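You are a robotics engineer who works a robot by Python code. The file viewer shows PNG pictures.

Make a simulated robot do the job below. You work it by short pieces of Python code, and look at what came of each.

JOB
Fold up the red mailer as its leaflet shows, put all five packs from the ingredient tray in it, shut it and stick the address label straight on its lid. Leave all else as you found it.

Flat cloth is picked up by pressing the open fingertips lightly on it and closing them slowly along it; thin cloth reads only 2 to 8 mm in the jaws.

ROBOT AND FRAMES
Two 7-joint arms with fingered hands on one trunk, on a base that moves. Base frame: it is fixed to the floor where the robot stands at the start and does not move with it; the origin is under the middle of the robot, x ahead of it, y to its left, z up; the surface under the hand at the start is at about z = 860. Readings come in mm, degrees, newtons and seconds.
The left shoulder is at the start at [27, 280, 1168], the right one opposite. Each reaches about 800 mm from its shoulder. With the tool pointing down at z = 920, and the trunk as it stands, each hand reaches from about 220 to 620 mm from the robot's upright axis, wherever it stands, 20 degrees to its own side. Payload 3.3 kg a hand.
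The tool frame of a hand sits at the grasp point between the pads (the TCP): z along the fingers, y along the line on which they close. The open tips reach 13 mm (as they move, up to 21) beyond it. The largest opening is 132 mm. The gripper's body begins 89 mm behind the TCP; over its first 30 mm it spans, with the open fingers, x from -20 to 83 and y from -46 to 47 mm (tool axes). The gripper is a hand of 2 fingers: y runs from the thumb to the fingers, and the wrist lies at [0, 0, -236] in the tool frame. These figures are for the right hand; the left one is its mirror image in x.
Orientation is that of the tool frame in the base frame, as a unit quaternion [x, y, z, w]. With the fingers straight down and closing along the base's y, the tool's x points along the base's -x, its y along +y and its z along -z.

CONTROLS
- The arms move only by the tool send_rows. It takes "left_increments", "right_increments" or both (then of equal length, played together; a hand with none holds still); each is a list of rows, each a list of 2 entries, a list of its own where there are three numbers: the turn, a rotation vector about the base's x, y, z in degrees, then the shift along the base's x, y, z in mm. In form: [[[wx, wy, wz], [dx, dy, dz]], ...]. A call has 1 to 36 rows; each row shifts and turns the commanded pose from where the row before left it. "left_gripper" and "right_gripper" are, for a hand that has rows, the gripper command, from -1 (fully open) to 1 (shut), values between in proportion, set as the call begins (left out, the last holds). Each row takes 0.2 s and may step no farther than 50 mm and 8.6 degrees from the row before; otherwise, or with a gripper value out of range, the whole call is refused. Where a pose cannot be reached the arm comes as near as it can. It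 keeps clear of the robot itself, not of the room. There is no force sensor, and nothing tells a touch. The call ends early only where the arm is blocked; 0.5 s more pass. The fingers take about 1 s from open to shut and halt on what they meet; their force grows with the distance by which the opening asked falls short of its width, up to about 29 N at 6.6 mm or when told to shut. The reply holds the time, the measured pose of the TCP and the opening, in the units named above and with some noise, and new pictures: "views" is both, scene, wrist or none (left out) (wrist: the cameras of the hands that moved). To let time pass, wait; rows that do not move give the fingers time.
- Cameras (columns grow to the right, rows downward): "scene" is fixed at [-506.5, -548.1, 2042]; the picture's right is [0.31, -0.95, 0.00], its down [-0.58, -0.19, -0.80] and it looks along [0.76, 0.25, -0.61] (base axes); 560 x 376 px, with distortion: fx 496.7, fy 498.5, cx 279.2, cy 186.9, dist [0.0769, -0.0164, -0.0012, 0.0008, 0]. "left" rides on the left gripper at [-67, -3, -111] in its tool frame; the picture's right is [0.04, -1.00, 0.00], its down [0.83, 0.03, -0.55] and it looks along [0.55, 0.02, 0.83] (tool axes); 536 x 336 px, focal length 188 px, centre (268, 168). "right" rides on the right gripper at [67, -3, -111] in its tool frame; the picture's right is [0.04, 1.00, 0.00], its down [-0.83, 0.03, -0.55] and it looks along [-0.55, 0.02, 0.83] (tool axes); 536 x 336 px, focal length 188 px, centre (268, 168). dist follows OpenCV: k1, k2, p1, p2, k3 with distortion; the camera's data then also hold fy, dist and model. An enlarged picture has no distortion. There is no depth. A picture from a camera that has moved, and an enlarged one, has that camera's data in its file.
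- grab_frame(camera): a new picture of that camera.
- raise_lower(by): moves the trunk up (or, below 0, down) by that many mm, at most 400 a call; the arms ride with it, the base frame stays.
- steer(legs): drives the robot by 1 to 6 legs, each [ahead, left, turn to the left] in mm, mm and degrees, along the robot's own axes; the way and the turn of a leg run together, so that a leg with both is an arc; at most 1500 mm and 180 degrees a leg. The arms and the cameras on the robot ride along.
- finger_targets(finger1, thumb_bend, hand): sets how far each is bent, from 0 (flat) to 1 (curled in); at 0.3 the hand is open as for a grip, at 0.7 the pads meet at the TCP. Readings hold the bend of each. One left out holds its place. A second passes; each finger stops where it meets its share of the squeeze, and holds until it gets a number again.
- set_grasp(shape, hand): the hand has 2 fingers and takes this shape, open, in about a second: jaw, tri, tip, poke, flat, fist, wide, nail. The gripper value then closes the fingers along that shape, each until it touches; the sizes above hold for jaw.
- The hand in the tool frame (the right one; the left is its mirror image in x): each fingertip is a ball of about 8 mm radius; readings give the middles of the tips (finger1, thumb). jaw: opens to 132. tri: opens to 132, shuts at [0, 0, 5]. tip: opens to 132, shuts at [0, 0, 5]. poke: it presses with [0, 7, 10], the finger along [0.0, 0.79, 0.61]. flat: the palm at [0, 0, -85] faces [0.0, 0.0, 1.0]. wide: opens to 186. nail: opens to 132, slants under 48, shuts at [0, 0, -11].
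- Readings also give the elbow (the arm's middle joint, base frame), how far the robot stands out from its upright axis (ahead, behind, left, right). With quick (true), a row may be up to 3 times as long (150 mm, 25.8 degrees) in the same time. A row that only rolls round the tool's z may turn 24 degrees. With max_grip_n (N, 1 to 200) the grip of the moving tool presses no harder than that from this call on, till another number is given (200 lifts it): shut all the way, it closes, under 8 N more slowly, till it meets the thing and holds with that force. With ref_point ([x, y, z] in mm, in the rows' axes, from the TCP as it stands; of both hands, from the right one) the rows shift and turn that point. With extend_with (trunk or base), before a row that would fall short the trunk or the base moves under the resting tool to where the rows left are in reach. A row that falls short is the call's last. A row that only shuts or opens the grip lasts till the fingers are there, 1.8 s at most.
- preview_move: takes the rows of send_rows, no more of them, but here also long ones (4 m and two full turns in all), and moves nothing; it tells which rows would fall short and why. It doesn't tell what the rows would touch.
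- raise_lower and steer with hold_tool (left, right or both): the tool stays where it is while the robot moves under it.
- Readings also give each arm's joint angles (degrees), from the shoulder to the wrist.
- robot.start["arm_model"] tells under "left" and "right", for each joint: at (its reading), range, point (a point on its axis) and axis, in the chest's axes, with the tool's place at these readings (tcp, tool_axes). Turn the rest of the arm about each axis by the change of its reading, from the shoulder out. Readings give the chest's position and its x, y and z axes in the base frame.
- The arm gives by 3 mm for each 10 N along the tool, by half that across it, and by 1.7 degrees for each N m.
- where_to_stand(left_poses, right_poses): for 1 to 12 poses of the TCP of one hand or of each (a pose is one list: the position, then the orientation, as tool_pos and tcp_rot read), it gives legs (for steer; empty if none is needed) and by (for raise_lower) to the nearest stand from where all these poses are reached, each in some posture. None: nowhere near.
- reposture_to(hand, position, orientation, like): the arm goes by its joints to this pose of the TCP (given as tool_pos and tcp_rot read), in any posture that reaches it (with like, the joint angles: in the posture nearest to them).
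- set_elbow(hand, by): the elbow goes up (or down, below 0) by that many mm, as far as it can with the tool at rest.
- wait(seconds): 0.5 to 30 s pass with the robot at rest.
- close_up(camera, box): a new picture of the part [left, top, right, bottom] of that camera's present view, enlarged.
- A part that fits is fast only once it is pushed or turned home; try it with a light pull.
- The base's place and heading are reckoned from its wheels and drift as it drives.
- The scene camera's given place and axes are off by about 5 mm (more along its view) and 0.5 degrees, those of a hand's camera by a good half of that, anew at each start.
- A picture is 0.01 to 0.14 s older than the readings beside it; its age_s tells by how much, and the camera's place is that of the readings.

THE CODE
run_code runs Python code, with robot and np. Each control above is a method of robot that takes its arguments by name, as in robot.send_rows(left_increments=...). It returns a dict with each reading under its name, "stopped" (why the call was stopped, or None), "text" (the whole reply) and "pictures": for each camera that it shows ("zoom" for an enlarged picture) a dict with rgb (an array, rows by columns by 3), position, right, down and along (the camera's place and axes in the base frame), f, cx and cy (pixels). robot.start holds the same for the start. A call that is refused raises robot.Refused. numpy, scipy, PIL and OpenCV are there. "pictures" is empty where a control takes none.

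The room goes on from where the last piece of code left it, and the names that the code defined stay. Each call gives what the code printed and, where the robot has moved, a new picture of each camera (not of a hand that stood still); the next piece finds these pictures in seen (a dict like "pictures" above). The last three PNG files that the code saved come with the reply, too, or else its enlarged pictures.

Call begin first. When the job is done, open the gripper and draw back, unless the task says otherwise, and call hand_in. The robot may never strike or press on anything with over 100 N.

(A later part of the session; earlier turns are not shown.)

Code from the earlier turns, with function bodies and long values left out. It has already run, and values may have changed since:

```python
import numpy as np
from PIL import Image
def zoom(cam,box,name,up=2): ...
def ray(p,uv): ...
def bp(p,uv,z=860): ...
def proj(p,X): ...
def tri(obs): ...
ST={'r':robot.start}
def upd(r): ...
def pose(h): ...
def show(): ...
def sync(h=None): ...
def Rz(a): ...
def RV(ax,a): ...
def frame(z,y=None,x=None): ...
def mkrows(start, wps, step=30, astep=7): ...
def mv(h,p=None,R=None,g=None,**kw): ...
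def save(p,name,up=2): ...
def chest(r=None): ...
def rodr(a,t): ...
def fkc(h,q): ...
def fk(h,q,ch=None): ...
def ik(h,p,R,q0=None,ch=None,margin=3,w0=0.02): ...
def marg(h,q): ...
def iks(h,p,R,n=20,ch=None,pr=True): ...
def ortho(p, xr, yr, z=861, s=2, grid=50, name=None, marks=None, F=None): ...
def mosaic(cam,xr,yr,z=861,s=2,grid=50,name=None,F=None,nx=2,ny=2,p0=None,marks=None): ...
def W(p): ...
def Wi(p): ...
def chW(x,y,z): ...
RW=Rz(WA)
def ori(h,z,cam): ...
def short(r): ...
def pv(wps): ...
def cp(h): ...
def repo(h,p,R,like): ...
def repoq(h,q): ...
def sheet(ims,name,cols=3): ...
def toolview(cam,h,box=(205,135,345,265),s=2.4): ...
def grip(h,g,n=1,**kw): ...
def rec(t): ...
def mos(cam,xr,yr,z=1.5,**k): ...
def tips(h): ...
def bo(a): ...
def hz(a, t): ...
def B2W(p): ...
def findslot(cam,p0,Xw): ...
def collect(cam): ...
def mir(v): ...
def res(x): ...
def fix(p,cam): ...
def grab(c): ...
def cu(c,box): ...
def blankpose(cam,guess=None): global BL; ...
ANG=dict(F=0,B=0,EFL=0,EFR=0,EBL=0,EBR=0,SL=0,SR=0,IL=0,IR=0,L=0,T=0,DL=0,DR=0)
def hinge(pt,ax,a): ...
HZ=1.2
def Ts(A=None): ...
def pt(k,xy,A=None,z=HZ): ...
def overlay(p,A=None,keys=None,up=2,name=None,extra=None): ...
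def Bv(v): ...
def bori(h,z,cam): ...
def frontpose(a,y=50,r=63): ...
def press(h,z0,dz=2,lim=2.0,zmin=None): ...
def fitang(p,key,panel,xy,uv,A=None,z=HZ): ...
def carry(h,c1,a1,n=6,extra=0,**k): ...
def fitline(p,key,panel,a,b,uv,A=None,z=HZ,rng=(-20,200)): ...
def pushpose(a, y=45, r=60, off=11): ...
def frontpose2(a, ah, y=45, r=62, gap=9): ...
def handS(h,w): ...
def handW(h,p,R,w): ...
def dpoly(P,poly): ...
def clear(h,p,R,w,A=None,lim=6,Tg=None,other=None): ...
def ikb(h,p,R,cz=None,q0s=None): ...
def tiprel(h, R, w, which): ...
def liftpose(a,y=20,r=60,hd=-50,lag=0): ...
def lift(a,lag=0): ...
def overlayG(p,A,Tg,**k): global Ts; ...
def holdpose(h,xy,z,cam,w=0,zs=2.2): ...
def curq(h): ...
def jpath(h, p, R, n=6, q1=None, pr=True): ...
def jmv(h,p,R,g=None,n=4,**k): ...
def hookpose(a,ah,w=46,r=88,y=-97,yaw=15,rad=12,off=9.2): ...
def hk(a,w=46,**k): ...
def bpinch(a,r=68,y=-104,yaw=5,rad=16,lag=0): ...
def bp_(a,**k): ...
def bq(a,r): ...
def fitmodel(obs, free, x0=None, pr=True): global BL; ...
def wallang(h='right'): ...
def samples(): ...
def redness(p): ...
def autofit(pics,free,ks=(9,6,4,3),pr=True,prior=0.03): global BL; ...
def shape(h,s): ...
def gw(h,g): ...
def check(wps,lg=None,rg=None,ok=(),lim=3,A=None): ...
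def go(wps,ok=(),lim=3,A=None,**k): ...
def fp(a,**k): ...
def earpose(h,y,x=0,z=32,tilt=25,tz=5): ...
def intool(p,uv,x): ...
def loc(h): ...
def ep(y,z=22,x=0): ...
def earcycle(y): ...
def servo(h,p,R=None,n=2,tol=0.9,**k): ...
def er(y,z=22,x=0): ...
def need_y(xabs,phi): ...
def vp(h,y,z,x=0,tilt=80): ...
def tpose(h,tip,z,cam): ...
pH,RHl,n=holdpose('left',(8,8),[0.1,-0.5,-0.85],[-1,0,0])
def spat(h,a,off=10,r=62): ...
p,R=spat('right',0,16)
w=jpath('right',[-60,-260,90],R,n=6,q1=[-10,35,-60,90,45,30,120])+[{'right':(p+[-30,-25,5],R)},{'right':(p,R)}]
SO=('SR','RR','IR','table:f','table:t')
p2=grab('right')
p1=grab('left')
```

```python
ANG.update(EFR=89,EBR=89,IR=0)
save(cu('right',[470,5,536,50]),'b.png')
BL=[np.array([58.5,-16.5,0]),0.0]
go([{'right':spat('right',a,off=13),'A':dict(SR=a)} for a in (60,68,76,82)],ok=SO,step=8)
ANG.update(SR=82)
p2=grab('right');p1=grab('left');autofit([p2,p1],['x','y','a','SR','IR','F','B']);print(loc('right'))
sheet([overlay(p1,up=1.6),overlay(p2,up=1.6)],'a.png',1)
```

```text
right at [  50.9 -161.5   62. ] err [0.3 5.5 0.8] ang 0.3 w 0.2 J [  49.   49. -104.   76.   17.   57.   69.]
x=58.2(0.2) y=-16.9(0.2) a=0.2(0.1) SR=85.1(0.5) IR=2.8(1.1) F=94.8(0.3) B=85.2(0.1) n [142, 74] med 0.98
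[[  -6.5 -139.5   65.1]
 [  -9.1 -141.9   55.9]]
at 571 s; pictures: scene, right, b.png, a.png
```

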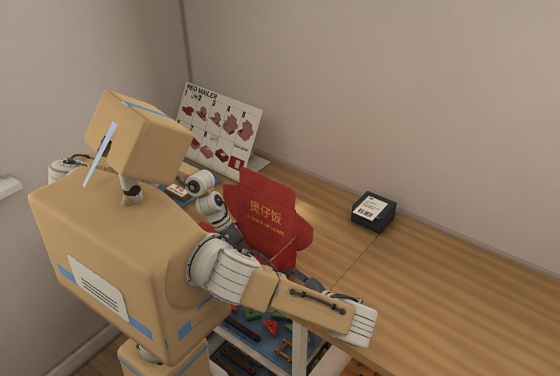

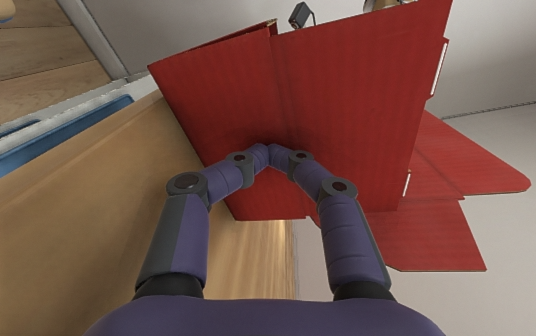

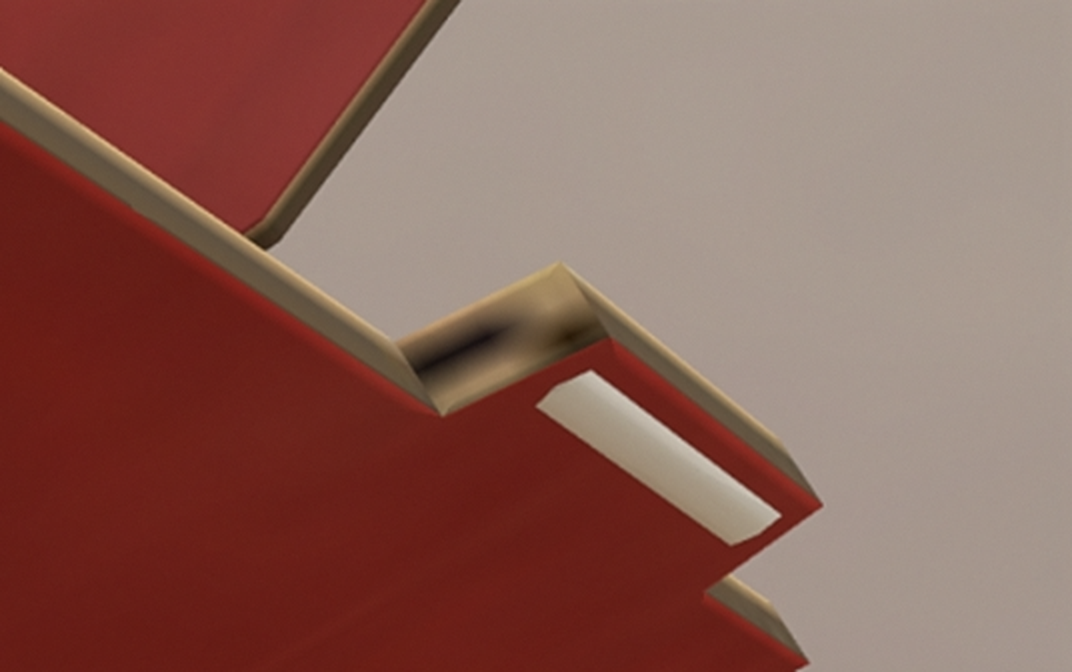

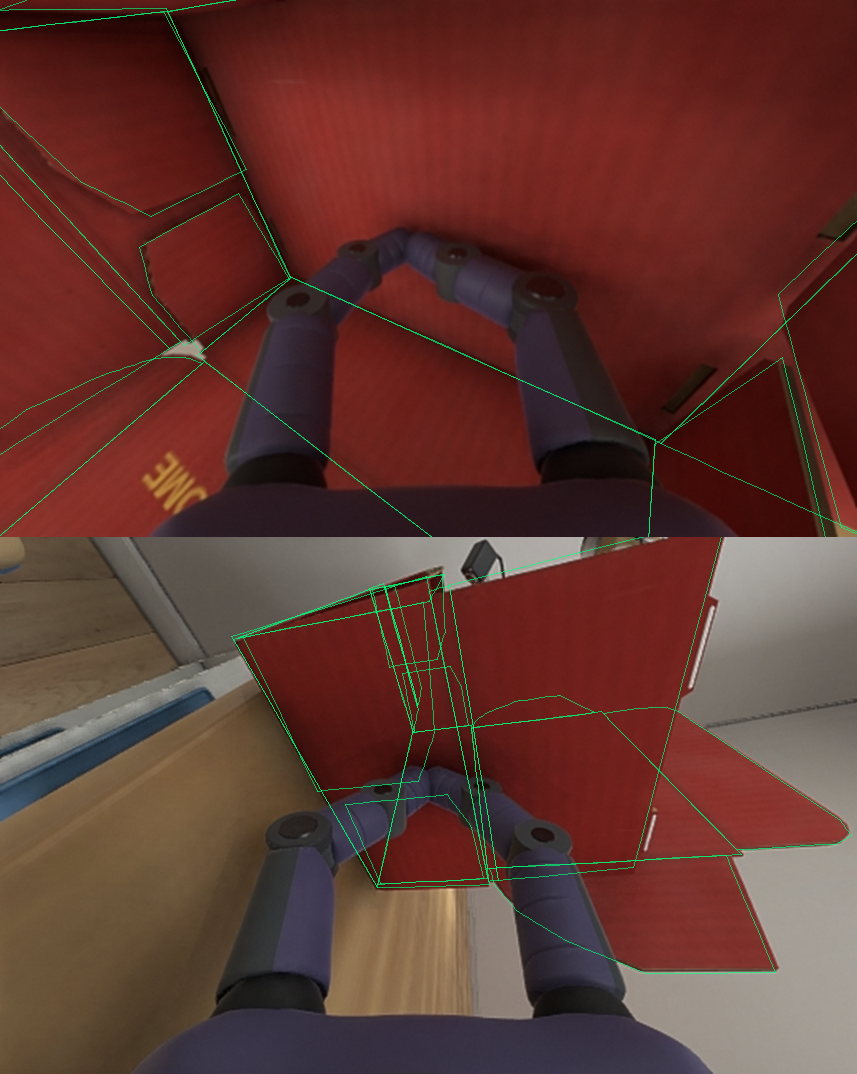

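```python
ANG.update(F=89,B=86,SR=90,IR=0)
def roll(h,th,zl,w=54,ul=None,x=0):
    s=1 if h=='left' else -1;t=np.radians(th)
    ul=np.interp(th,[0,30,60,90],[-12,-11,-9.5,-9.2]) if ul is None else ul
    up=np.array([0,-s*np.sin(t),np.cos(t)]);z=np.array([0,-s*np.cos(t),-np.sin(t)])
    low=np.array([x,s*(124-ul),zl]);mid=low+up*(w+16)/2
    return B2W(mid-5*z),bori(h,z,[-1,0,0])
def psi(h,th,zl,w=54):
    # angle of the inner panel that just touches the upper ball
    s=1 if h=='left' else -1;n='L' if s>0 else 'R';p,R=roll(h,th,zl,w);C,rad,N=handW(h,p,R,w)
    C=Rz(-BL[1]).apply(C-BL[0]);T=[C[i] for i in range(len(N)) if N[i].endswith('tip')];c=max(T,key=lambda v:-s*v[1]*np.sin(np.radians(th))+v[2]*np.cos(np.radians(th)))
    for a in np.arange(190,-10,-1.):
        l=np.linalg.inv(Ts({'S'+n:90,'I'+n:a})['I'+n])@np.r_[c,1]
        if abs(l[1])>208 and l[2]>HZ-9.5: return a,round(abs(l[1])-208.5)
    return 0,0
SCH=[(5,60),(15,61),(30,62),(45,62),(60,60),(70,54),(78,46),(84,38),(86,32)]
for th,zl in SCH:
    a,r_=psi('right',th,zl);p,R=roll('right',th,zl);print(th,zl,a,r_,clear('right',p,R,54,dict(IR=a),lim=0,other=('left',*[Wi(pose('left')[0]),pose('left')[1]],0)))
pv([{'right':roll('right',th,zl)} for th,zl in SCH])
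```

```text
5 60 4.0 44 {'IR:ftip': -0.2}
15 61 19.0 42 {'IR:ftip': -0.4}
30 62 42.0 42 {'IR:ftip': -0.3}
45 62 65.0 44 {'IR:ftip': -0.0}
60 60 88.0 47 {}
70 54 106.0 51 {'IR:ftip': -0.1}
78 46 121.0 57 {'IR:ftip': -0.4}
84 38 132.0 65 {}
86 32 137.0 70 {}
PV: every row is in reach
at 571 s; pictures: scene
```

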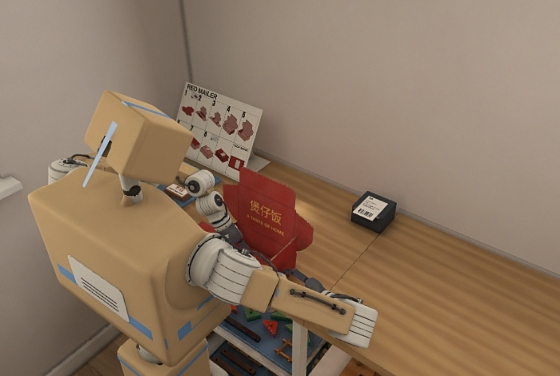

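```python
go([{'right':spat('right',87,off=13,r=66)}],ok='all',step=6)
grip('right',1-2*60/132,n=3);print(ST['r']['right_width'],loc('right'))
o=np.array([0,-3.,0])
def rl(th,zl,w=60,**k): p,R=roll('right',th,zl,w,**k);return p+o,R
go([{'right':rl(3,58,ul=-14)},{'right':rl(3,58)}],ok='all',step=8);print(loc('right'))
go([{'right':rl(th,zl)} for th,zl in((10,58),(17,59),(24,60),(31,60),(38,60),(45,60),(52,59))],ok='all',step=8);print(loc('right'),ST['r']['right_width'])
ANG['IR']=psi('right',52,59,60)[0]
p2=grab('right');p1=grab('left');autofit([p2,p1],['x','y','a','SR','IR'])
sheet([overlay(p1,up=1.6),overlay(p2,up=1.6)],'a.png',1)
```

```text
right at [  53.3 -157.2   68.5] err [-2.4  5.1  1.6] ang 0.7 w 0.2 J [  51.   47. -106.   73.   18.   60.   61.]
65.1 [[   0.4 -132.4  110.7]
 [  -7.5 -139.4   29.1]]
right at [  56.2 -154.9   97.8] err [-2.4  3.8  1.6] ang 0.4 w 59.9 J [  55.   49. -107.   76.   19.   60.   58.]
[[  -2.2 -130.8  135.9]
 [  -1.8 -136.1   59.8]]
right at [  57.2 -122.3   88.3] err [-1.3  4.6  2. ] ang 0.5 w 61.7 J [  96.   41. -123.  109.  -25.   10.   67.]
[[  -1.1  -72.3  108.5]
 [  -1.2 -133.8   59.8]] 61.7
x=60.9(0.2) y=-17.5(0.2) a=-0.4(0.1) SR=91.4(0.4) IR=74.2(0.5) n [131, 68] med 0.47
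at 578 s; pictures: scene, right, a.png
```

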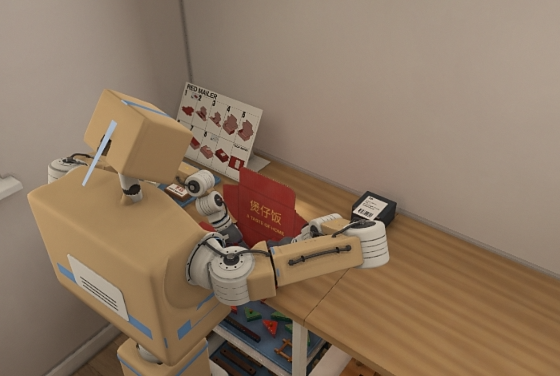

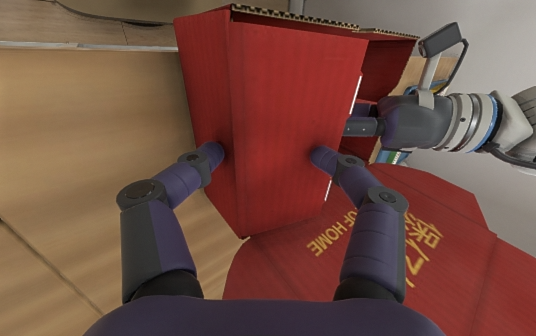

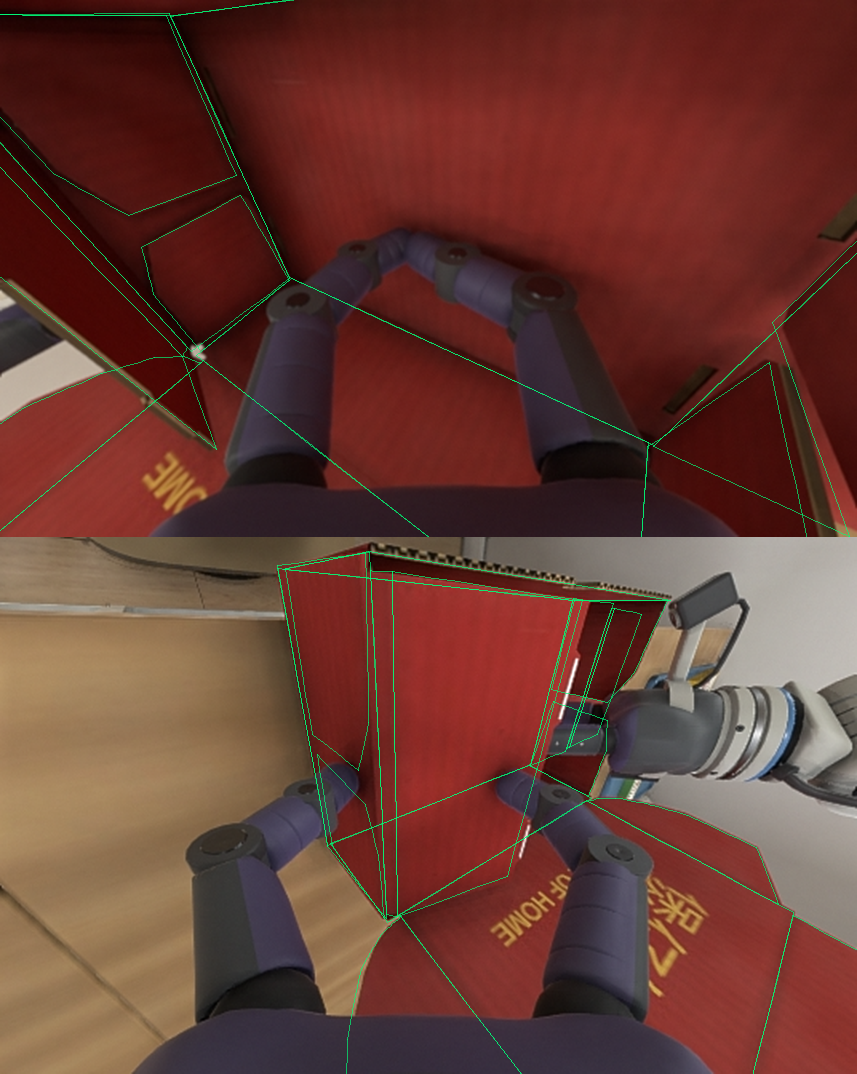

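```python
go([{'right':rl(th,zl)} for th,zl in((58,58),(64,56),(70,53),(75,49),(79,45))],ok='all',step=6);print(loc('right'),ST['r']['right_width'])
ANG['IR']=psi('right',79,45,60)[0];ANG['SR']=90
p2=grab('right');p1=grab('left');autofit([p2,p1],['x','y','a','SR','IR'])
sheet([overlay(p1,up=1.6,keys=['IR','RR','SR','floor']),overlay(p2,up=1.6,keys=['IR','RR','SR','floor'])],'a.png',1)
```

```text
right at [  59.8 -114.3   59.9] err [-0.3  3.1  2.7] ang 0.6 w 60.2 J [ 103.   14. -126.  103.  -44.    5.   88.]
[[  -0.4  -58.2   62.9]
 [  -0.6 -133.8   46.8]] 60.2
x=59.9(0.2) y=-17.8(0.2) a=-0.3(0.1) SR=89.8(0.4) IR=123.7(0.6) n [62, 51] med 0.96
at 580 s; pictures: scene, right, a.png
```

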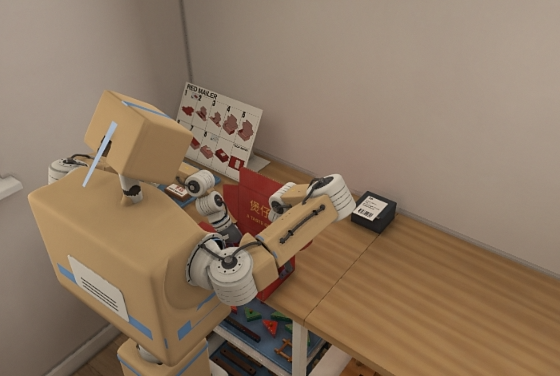

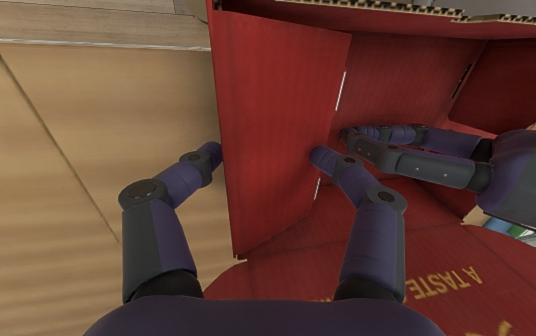

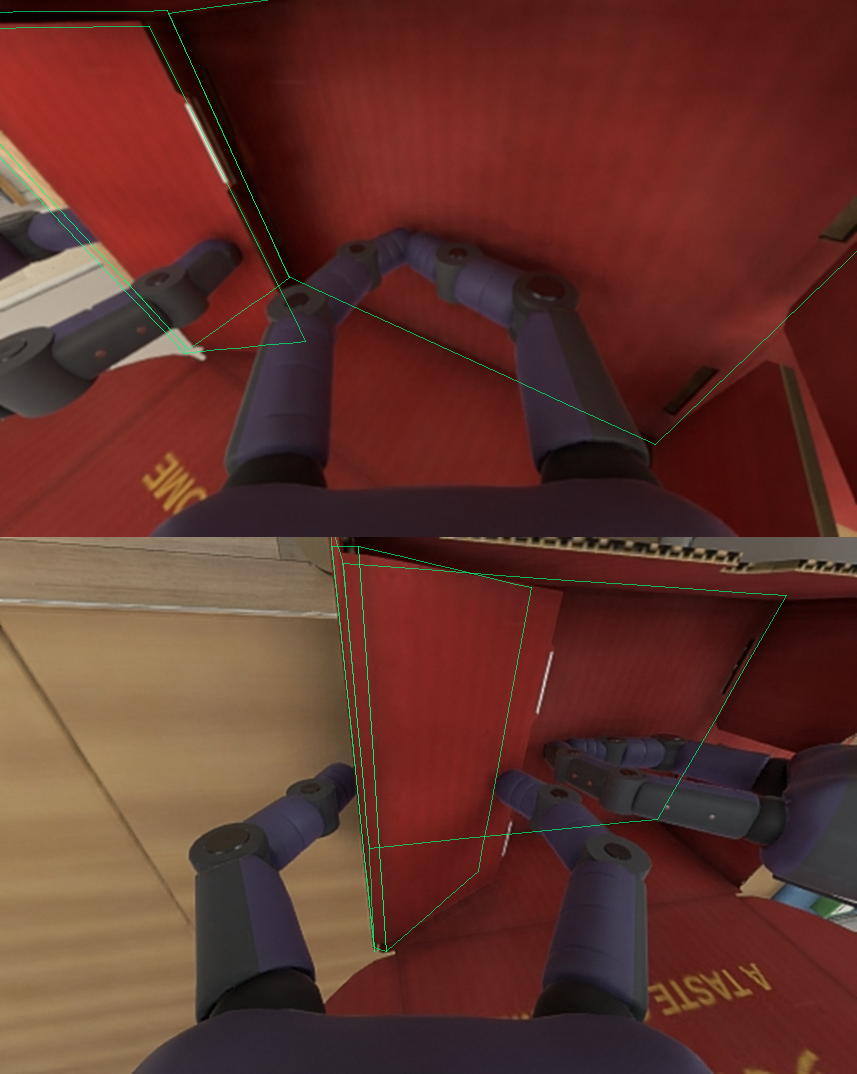

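```python
go([{'right':rl(83,40,w=56)}],ok='all',step=6)
go([{'right':rl(87,36,w=44)},{'right':rl(89,33,w=36)}],ok='all',step=4,rg=1-2*36/132,max_grip_n=12);print(loc('right'),ST['r']['right_width'])
p2=grab('right');p1=grab('left');sheet([p1,p2],'a.png',1);save(Image.open('a.png') if 0 else np.array(Image.open('a.png')),'a.png',1.8)
```

```text
right at [  57.7 -114.    50.4] err [-1.6  4.9  1. ] ang 0.7 w 59.4 J [ 102.   10. -126.  101.  -47.    6.   89.]
right at [  57.8 -123.6   41.1] err [-1.4  4.6  2.6] ang 0.5 w 36.7 J [ 102.    5. -127.   98.  -52.    6.   91.]
[[  -1.6  -84.5   37.8]
 [  -1.5 -133.    36.4]] 36.7
at 582 s; pictures: scene, right, a.png
```

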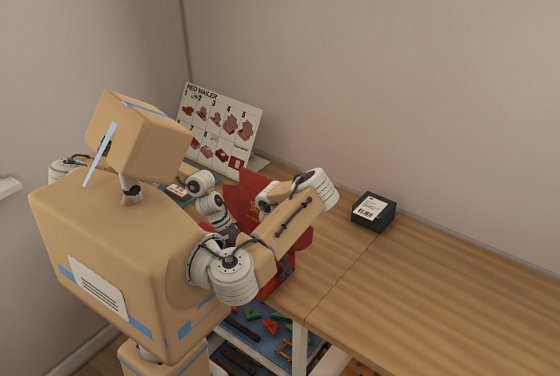

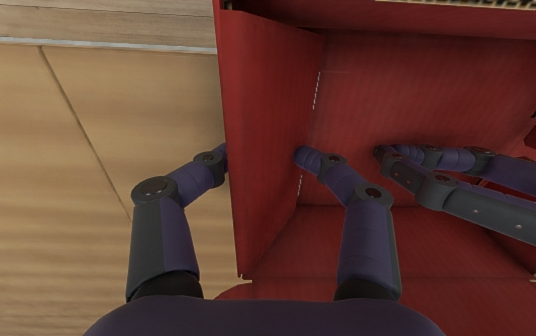

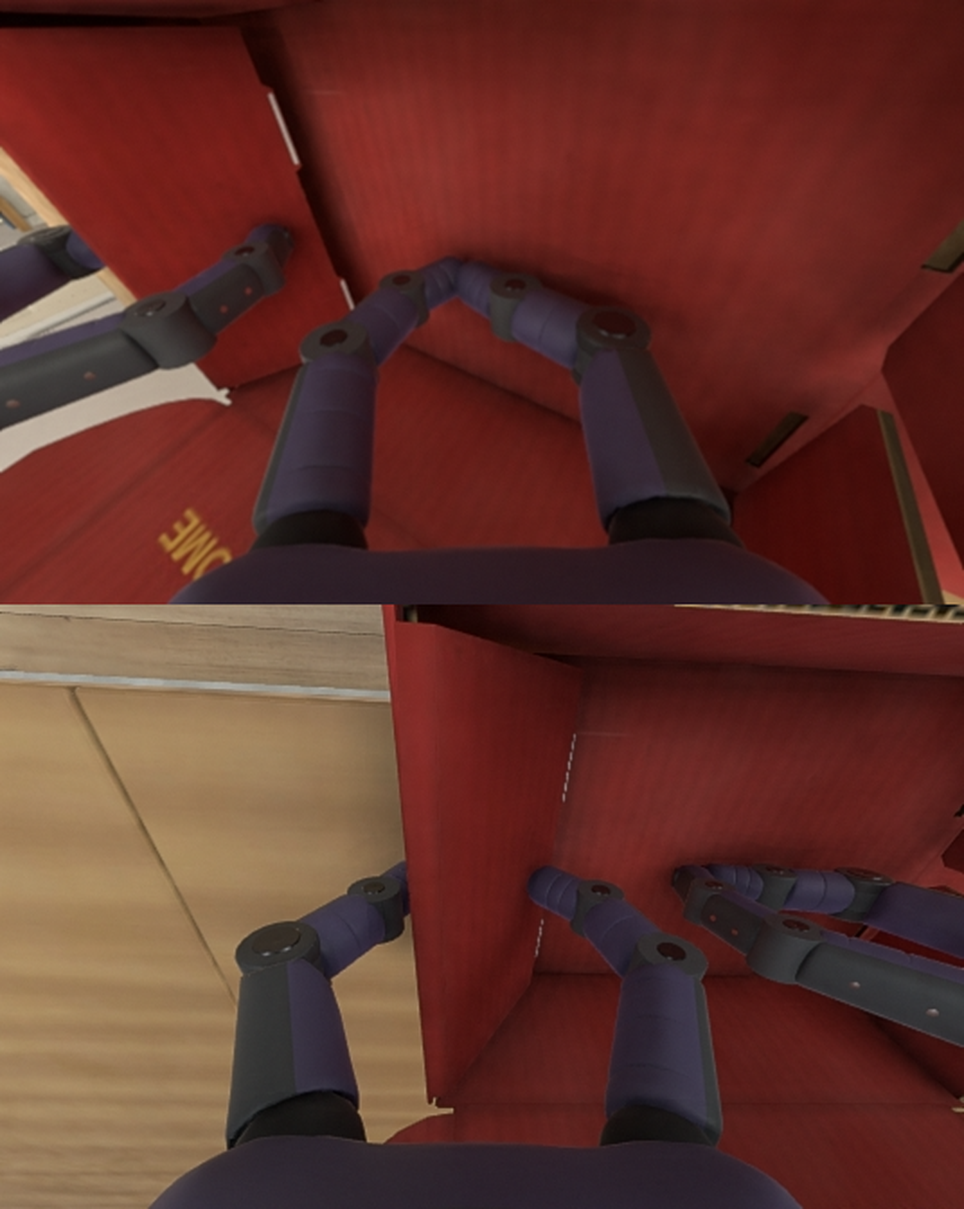

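```python
go([{'right':rl(90,27,w=27)},{'right':rl(90,22,w=20)}],ok='all',step=4,rg=1-2*20/132,max_grip_n=12);print(loc('right'),ST['r']['right_width'])
a=cu('left',[110,0,270,190]);b=cu('right',[190,20,370,260])
go([{'right':rl(90,20,w=9)}],ok='all',step=3,rg=1,max_grip_n=20);grip('right',1,n=4);print(loc('right'),ST['r']['right_width'])
c=cu('left',[110,0,270,190]);d=cu('right',[190,20,370,260]);sheet([a,b,c,d],'a.png',2)
```

```text
right at [  58.7 -129.3   34.2] err [-0.5  6.7  7.2] ang 0.6 w 30.6 J [ 101.    5. -128.   97.  -52.    6.   91.]
[[   0.   -95.3   33. ]
 [  -0.3 -131.5   31.5]] 30.6
right at [  59.1 -130.7   33.5] err [-0.  10.8  8.5] ang 1.0 w 30.0 J [ 100.    7. -127.   97.  -53.    5.   89.]
[[   0.   -96.1   29.5]
 [  -0.1 -130.6   29.2]] 29.9
at 585 s; pictures: scene, right, a.png
```

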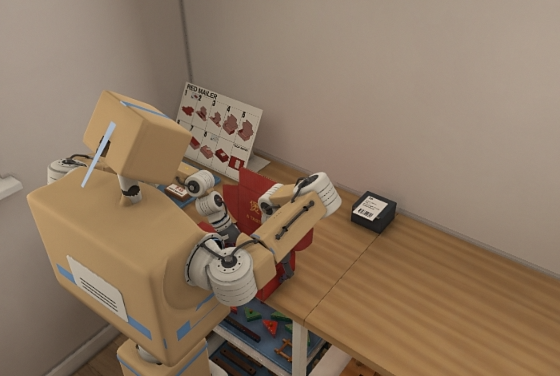

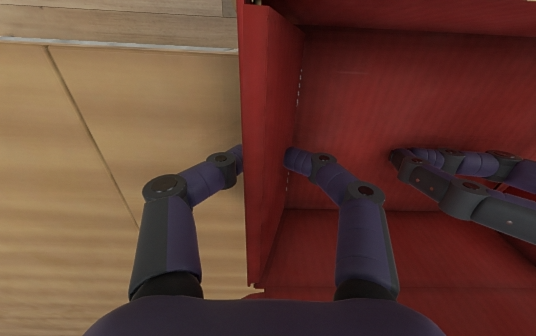

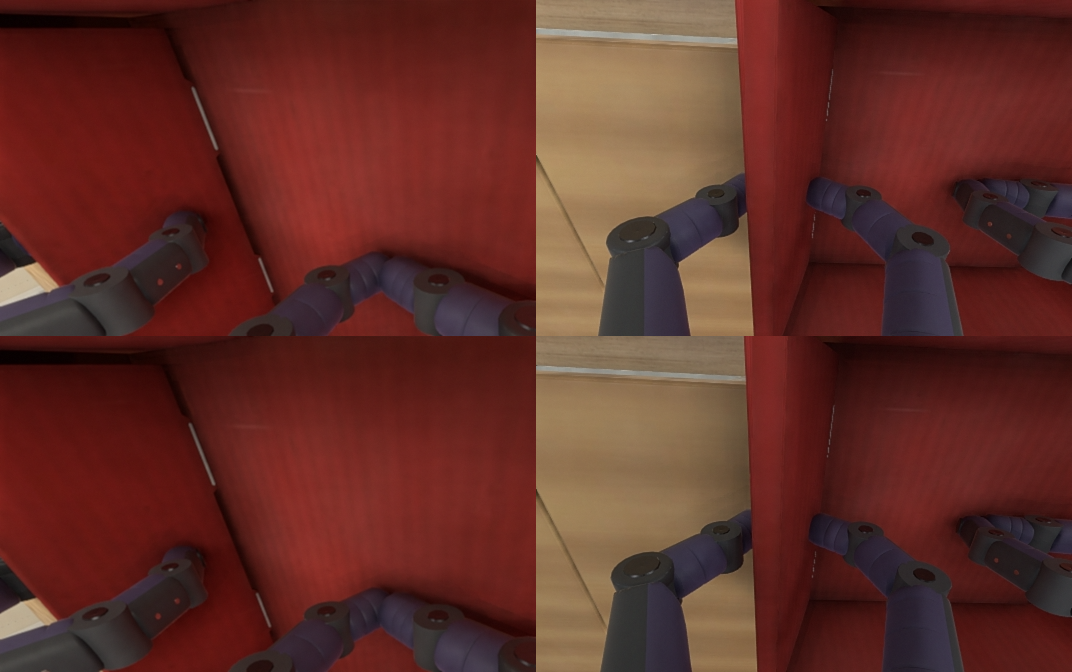

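```python
go([{'right':rl(90,31,w=22)}],ok='all',step=4);print(loc('right'),ST['r']['right_width'])
grip('right',1-2*32/132,n=2);print(loc('right'),ST['r']['right_width'])
go([{'right':rl(90,14,w=28)}],ok='all',step=4);print(loc('right'),ST['r']['right_width'])
a=cu('left',[110,0,270,190]);b=cu('right',[190,20,370,260]);sheet([a,b],'a.png',2)
```

```text
right at [  57.3 -130.1   36.7] err [-1.9  4.9  0.7] ang 0.4 w 25.8 J [ 100.    6. -126.   97.  -54.    6.   90.]
[[  -2.   -97.1   34.2]
 [  -1.3 -132.7   32.8]] 25.8
[[  -2.1  -93.7   34.7]
 [  -1.5 -133.7   33.8]] 32.1
right at [  58.3 -128.6   22.3] err [-0.9  3.4  3.3] ang 0.5 w 31.4 J [  98.    5. -127.   95.  -53.    4.   89.]
[[  -1.4  -91.9   19.4]
 [  -0.8 -134.3   17.4]] 31.4
at 589 s; pictures: scene, right, a.png
```

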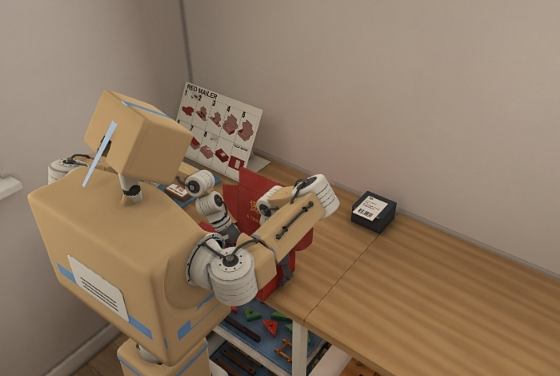

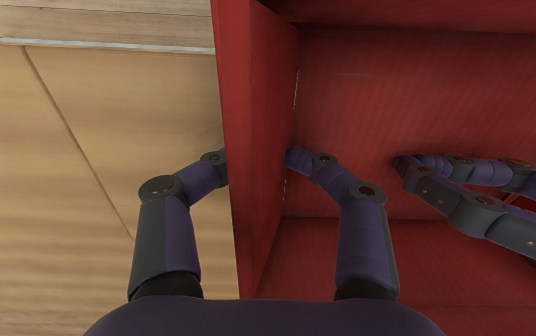

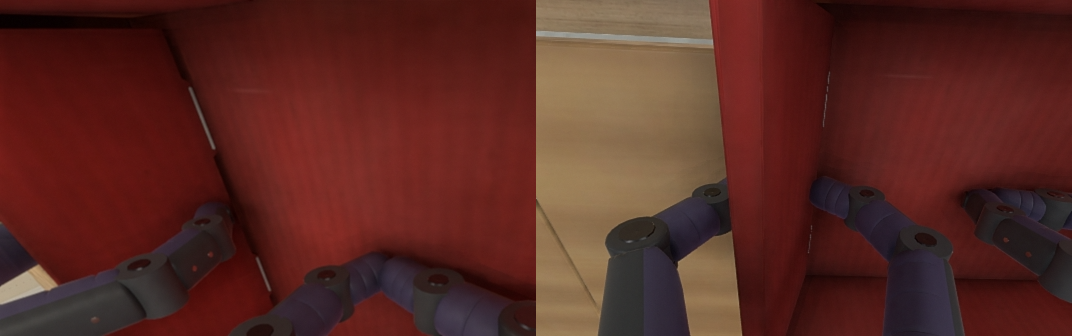

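```python
go([{'right':rl(90,17,w=20)},{'right':rl(90,19,w=14)}],ok='all',step=3,rg=1,max_grip_n=200);grip('right',1,n=4);print(loc('right'),ST['r']['right_width'])
a=cu('left',[110,0,270,190]);b=cu('right',[190,20,370,260]);sheet([a,b],'a.png',2)
```

```text
right at [  58.1 -135.6   24. ] err [-1.1  3.4  0. ] ang 0.6 w 16.4 J [  98.    7. -127.   96.  -53.    4.   88.]
[[  -1.2 -110.6   22.3]
 [   0.1 -130.5   21.5]] 13.8
at 592 s; pictures: scene, right, a.png
```

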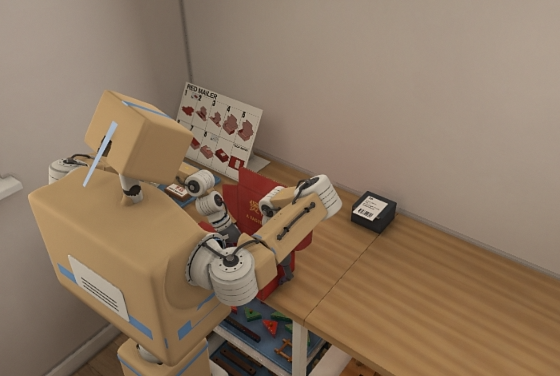

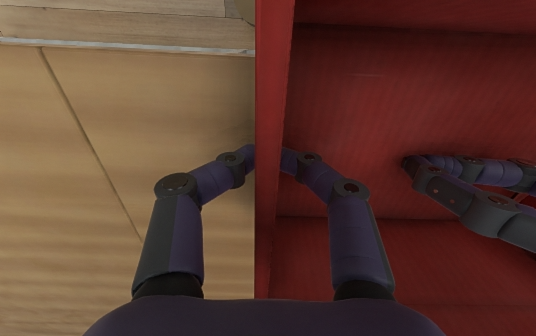

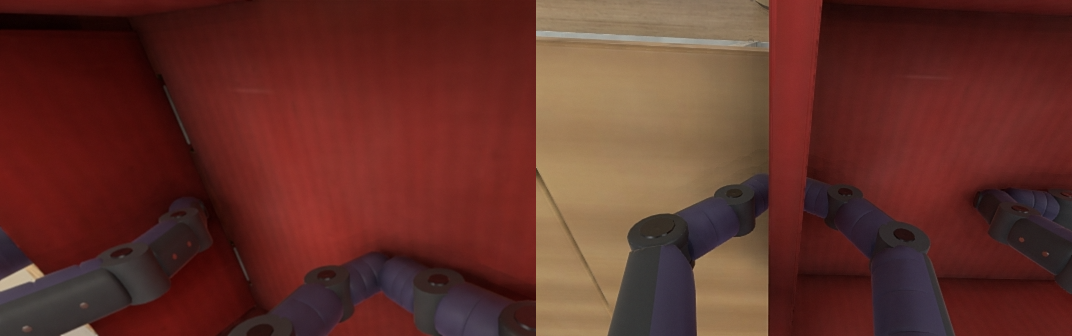

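```python
a=cu('left',[135,30,205,100])
mv('right',cp('right')+[0,0,-5],ok='all',step=3)
b=cu('left',[135,30,205,100])
mv('right',cp('right')+[0,0,4],ok='all',step=3)
grip('right',0.4,n=3);print(loc('right'),ST['r']['right_width'])
c=cu('left',[135,30,205,100]);d=cu('left',[80,0,280,200]);sheet([a,b,c,d],'a.png',2)
```

```text
right at [  57.3 -136.4   21.3] err [-1.9  2.6  2.3] ang 0.5 w 14.1 J [  98.    6. -127.   96.  -53.    4.   88.]
right at [  59.  -135.5   23.2] err [-0.2  3.5  0.2] ang 0.6 w 14.0 J [  98.    6. -127.   96.  -53.    4.   88.]
[[  -0.1  -89.7   18.4]
 [   0.5 -144.5   18.5]] 39.5
at 594 s; pictures: scene, right, a.png
```

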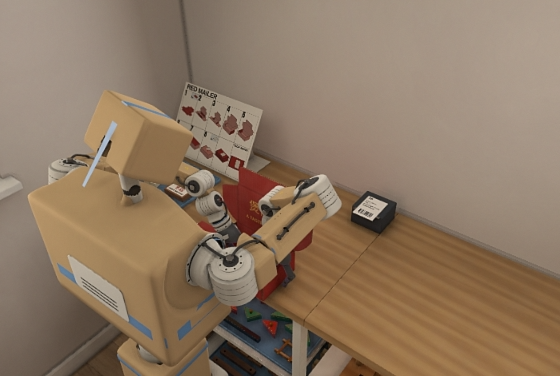

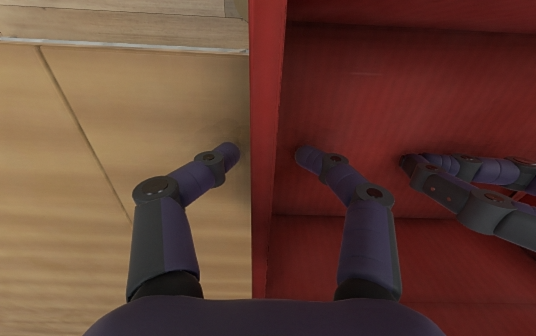

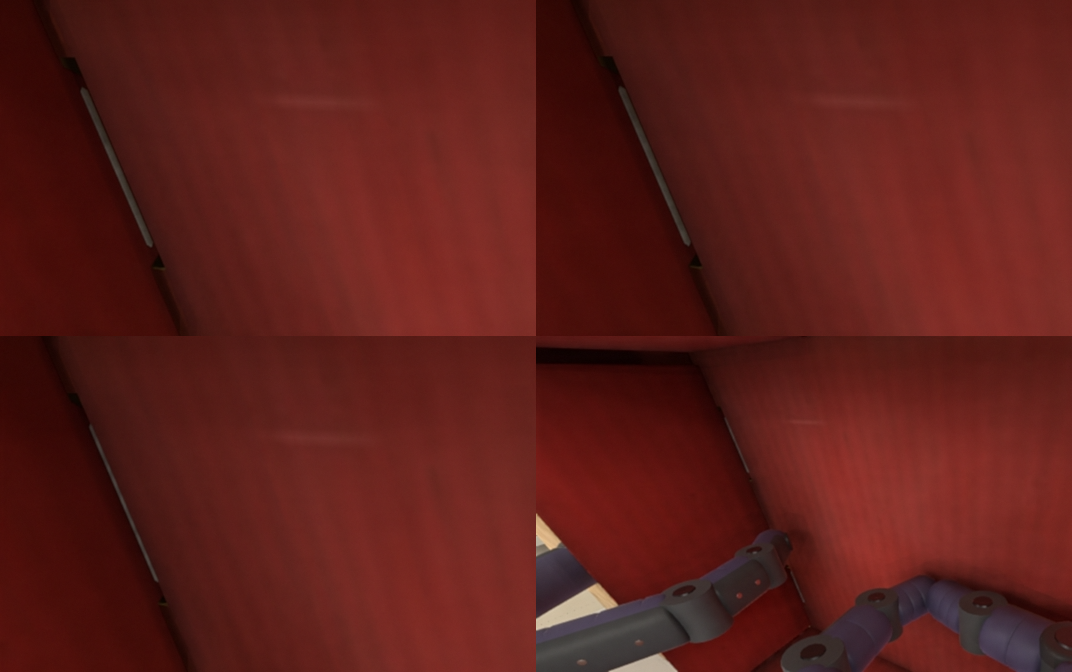

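```python
ANG.update(SR=90,IR=180)
go([{'right':(cp('right')+[0,0,85],None)},{'right':(cp('right')+[0,-60,110],None)}],ok=('SR','IR','RR','EFR','EBR'))
go([{'left':(cp('left')+[0,5,30],None)}],ok=('floor','table','F:cam'))
go([{'left':(cp('left')+[0,30,90],None)},{'left':(cp('left')+[-20,200,120],None)}])
p2=grab('right');p1=grab('left');autofit([p2,p1],['x','y','a','F','B','L','EFL','EBL'])
sheet([overlay(p1,up=1.6),overlay(p2,up=1.6)],'a.png',1)
```

```text
right at [  56.9 -194.   133.8] err [-2.3  5.   0.8] ang 0.5 w 39.5 J [ 115.   21. -122.  111.  -61.   13.   87.]
left at [67.9  1.1 37.3] err [ 0.2  0.7 -0.2] ang 0.4 w 0.0 J [  76.   20. -100.   97.  -45.  -12.   70.]
left at [ 48.  202.7 155. ] err [ 0.3  2.3 -2.5] ang 0.4 w 0.0 J [ 93.  60. -93. 122. -58.  10.  65.]
x=59.7(0.2) y=-16.8(0.3) a=-0.3(0.1) F=90.5(0.7) B=86.5(0.4) L=-1.1(0.6) EFL=89.6(0.8) EBL=86.8(0.7) n [122, 300] med 0.58
at 600 s; pictures: scene, right, left, a.png
```

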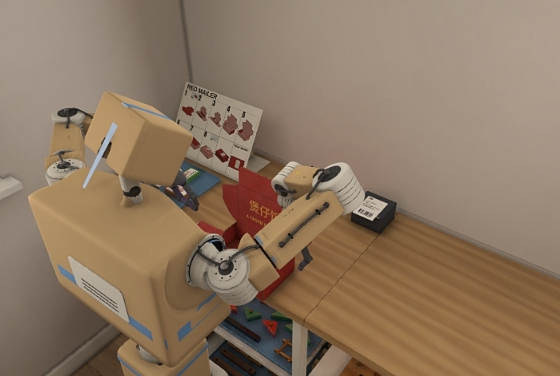

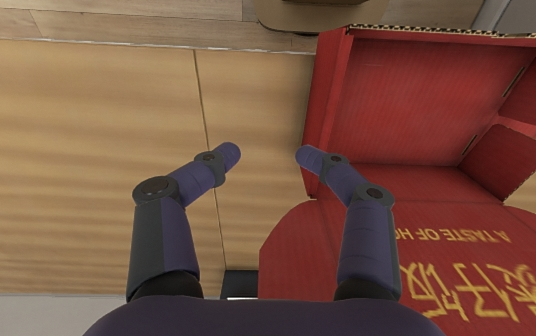

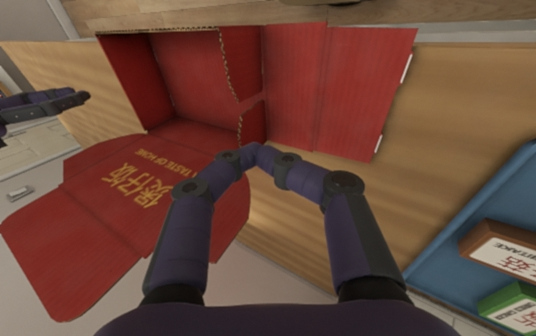

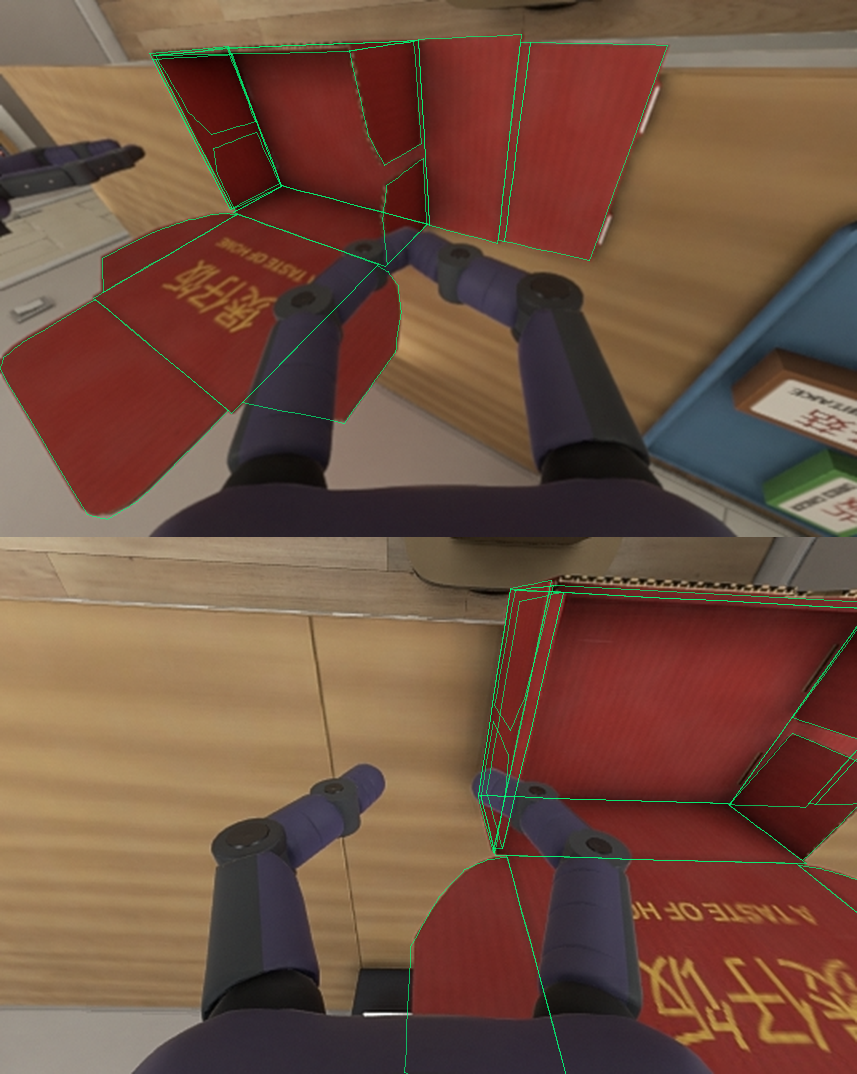

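```python
shape('left','jaw');grip('left',1,n=2);grip('right',1,n=2)
pH,RHr,n=holdpose('right',(8,-8),[0.1,0.5,-0.85],[-1,0,0])
w=[{'right':(pH+[0,-90,120],RHr)},{'right':(pH+[0,-20,100],RHr)},{'right':(pH+[0,0,15],RHr)}];pv(w);go(w,lim=1)
mv('right',pH+[0,0,-9],step=6,ok=('floor','table','F:cam'))
p,R=spat('left',0,16)
w=jpath('left',[-60,240,90],R,n=6,q1=[-10,35,-60,90,45,30,120])+[{'left':(p+[-30,25,5],R)},{'left':(p,R)}]
print(check(w));pv(w+[{'left':spat('left',a)} for a in range(10,91,10)])
```

```text
PV: every row is in reach
right at [ 67.2 -24.9  35.3] err [0.1 2.5 1.8] ang 0.3 w 0.0 J [  88.   19. -118.  102.  -31.   -9.   79.]
right at [ 66.9 -22.8  14.8] err [-0.2  4.6  5.3] ang 0.3 w 0.0 J [  85.   18. -119.   99.  -29.   -9.   76.]
jpath left [-24.  63. -63. 114.  52.  30. 121.] e 0.0
{'l table:f3': (-0.0, 7), 'l table:ftip': (1.6, 7)}
PV: every row is in reach
at 613 s; pictures: scene, right
```

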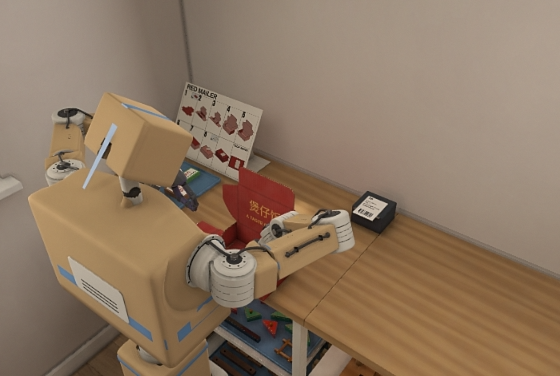

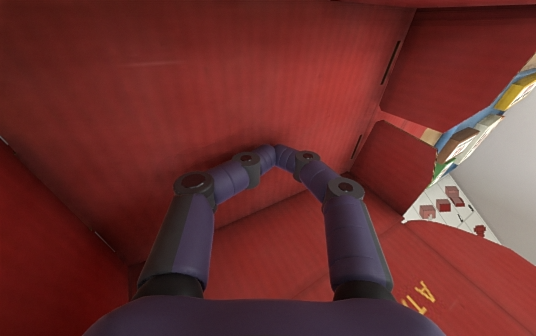

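```python
go(w[:-1]);servo('left',p+[-2,0,0],R,n=1,ok=('SL','table'));print(tips('left'))
SO=('SL','RL','IL','table:f','table:t')
go([{'left':(spat('left',a)[0]+[-2*(a<15),0,0],spat('left',a)[1]),'A':dict(SL=a)} for a in range(10,51,10)],ok=SO,step=10)
ANG.update(SL=55)
p2=grab('left');p1=grab('right');autofit([p2,p1],['x','y','a','SL','IL']);a=overlay(p2,up=1.6)
go([{'left':spat('left',a_,off=13),'A':dict(SL=a_)} for a_ in (60,68,76,82)],ok=SO,step=8)
ANG.update(SL=83)
p2=grab('left');p1=grab('right');autofit([p2,p1],['x','y','a','SL','IL']);print(loc('left'))
sheet([a,overlay(p2,up=1.6),overlay(p1,up=1.6)],'a.png',2)
```

```text
left at [-48.2 199.7  -8.1] err [-2.9  2.2  1.7] ang 0.4 w 0.0 J [ -3.  43. -91.  81.  69.  29. 135.]
left at [-19.8 175.1 -14. ] err [-2.5  2.6  0.8] ang 0.4 w 0.0 J [  1.  39. -90.  80.  65.  26. 133.]
left servo at [-16.4 172.8 -15. ] cmd [-15.3 170.4 -15.4]
[[ -9.3 174.1 -14.9]
 [-15.7 166.9 -15.2]]
left at [ 17.2 161.9  42.3] err [-1.2  2.5 -0.3] ang 0.3 w 0.0 J [  30.   57. -100.   94.   35.   32.  128.]
x=62.0(0.4) y=-15.1(0.3) a=-1.0(0.1) SL=51.4(0.4) IL=-0.7(0.8) n [144, 95] med 1.02
left at [ 56.3 137.2  60.1] err [-0.4  1.7 -1.1] ang 0.4 w 0.0 J [  54.   45. -115.   74.   30.   54.   79.]
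x=59.4(0.3) y=-14.5(0.3) a=-1.6(0.1) SL=77.7(0.7) IL=2.4(1.5) n [126, 73] med 0.65
[[ -5.6 146.2  64.6]
 [ -8.2 147.8  55.5]]
at 625 s; pictures: scene, left, a.png
```

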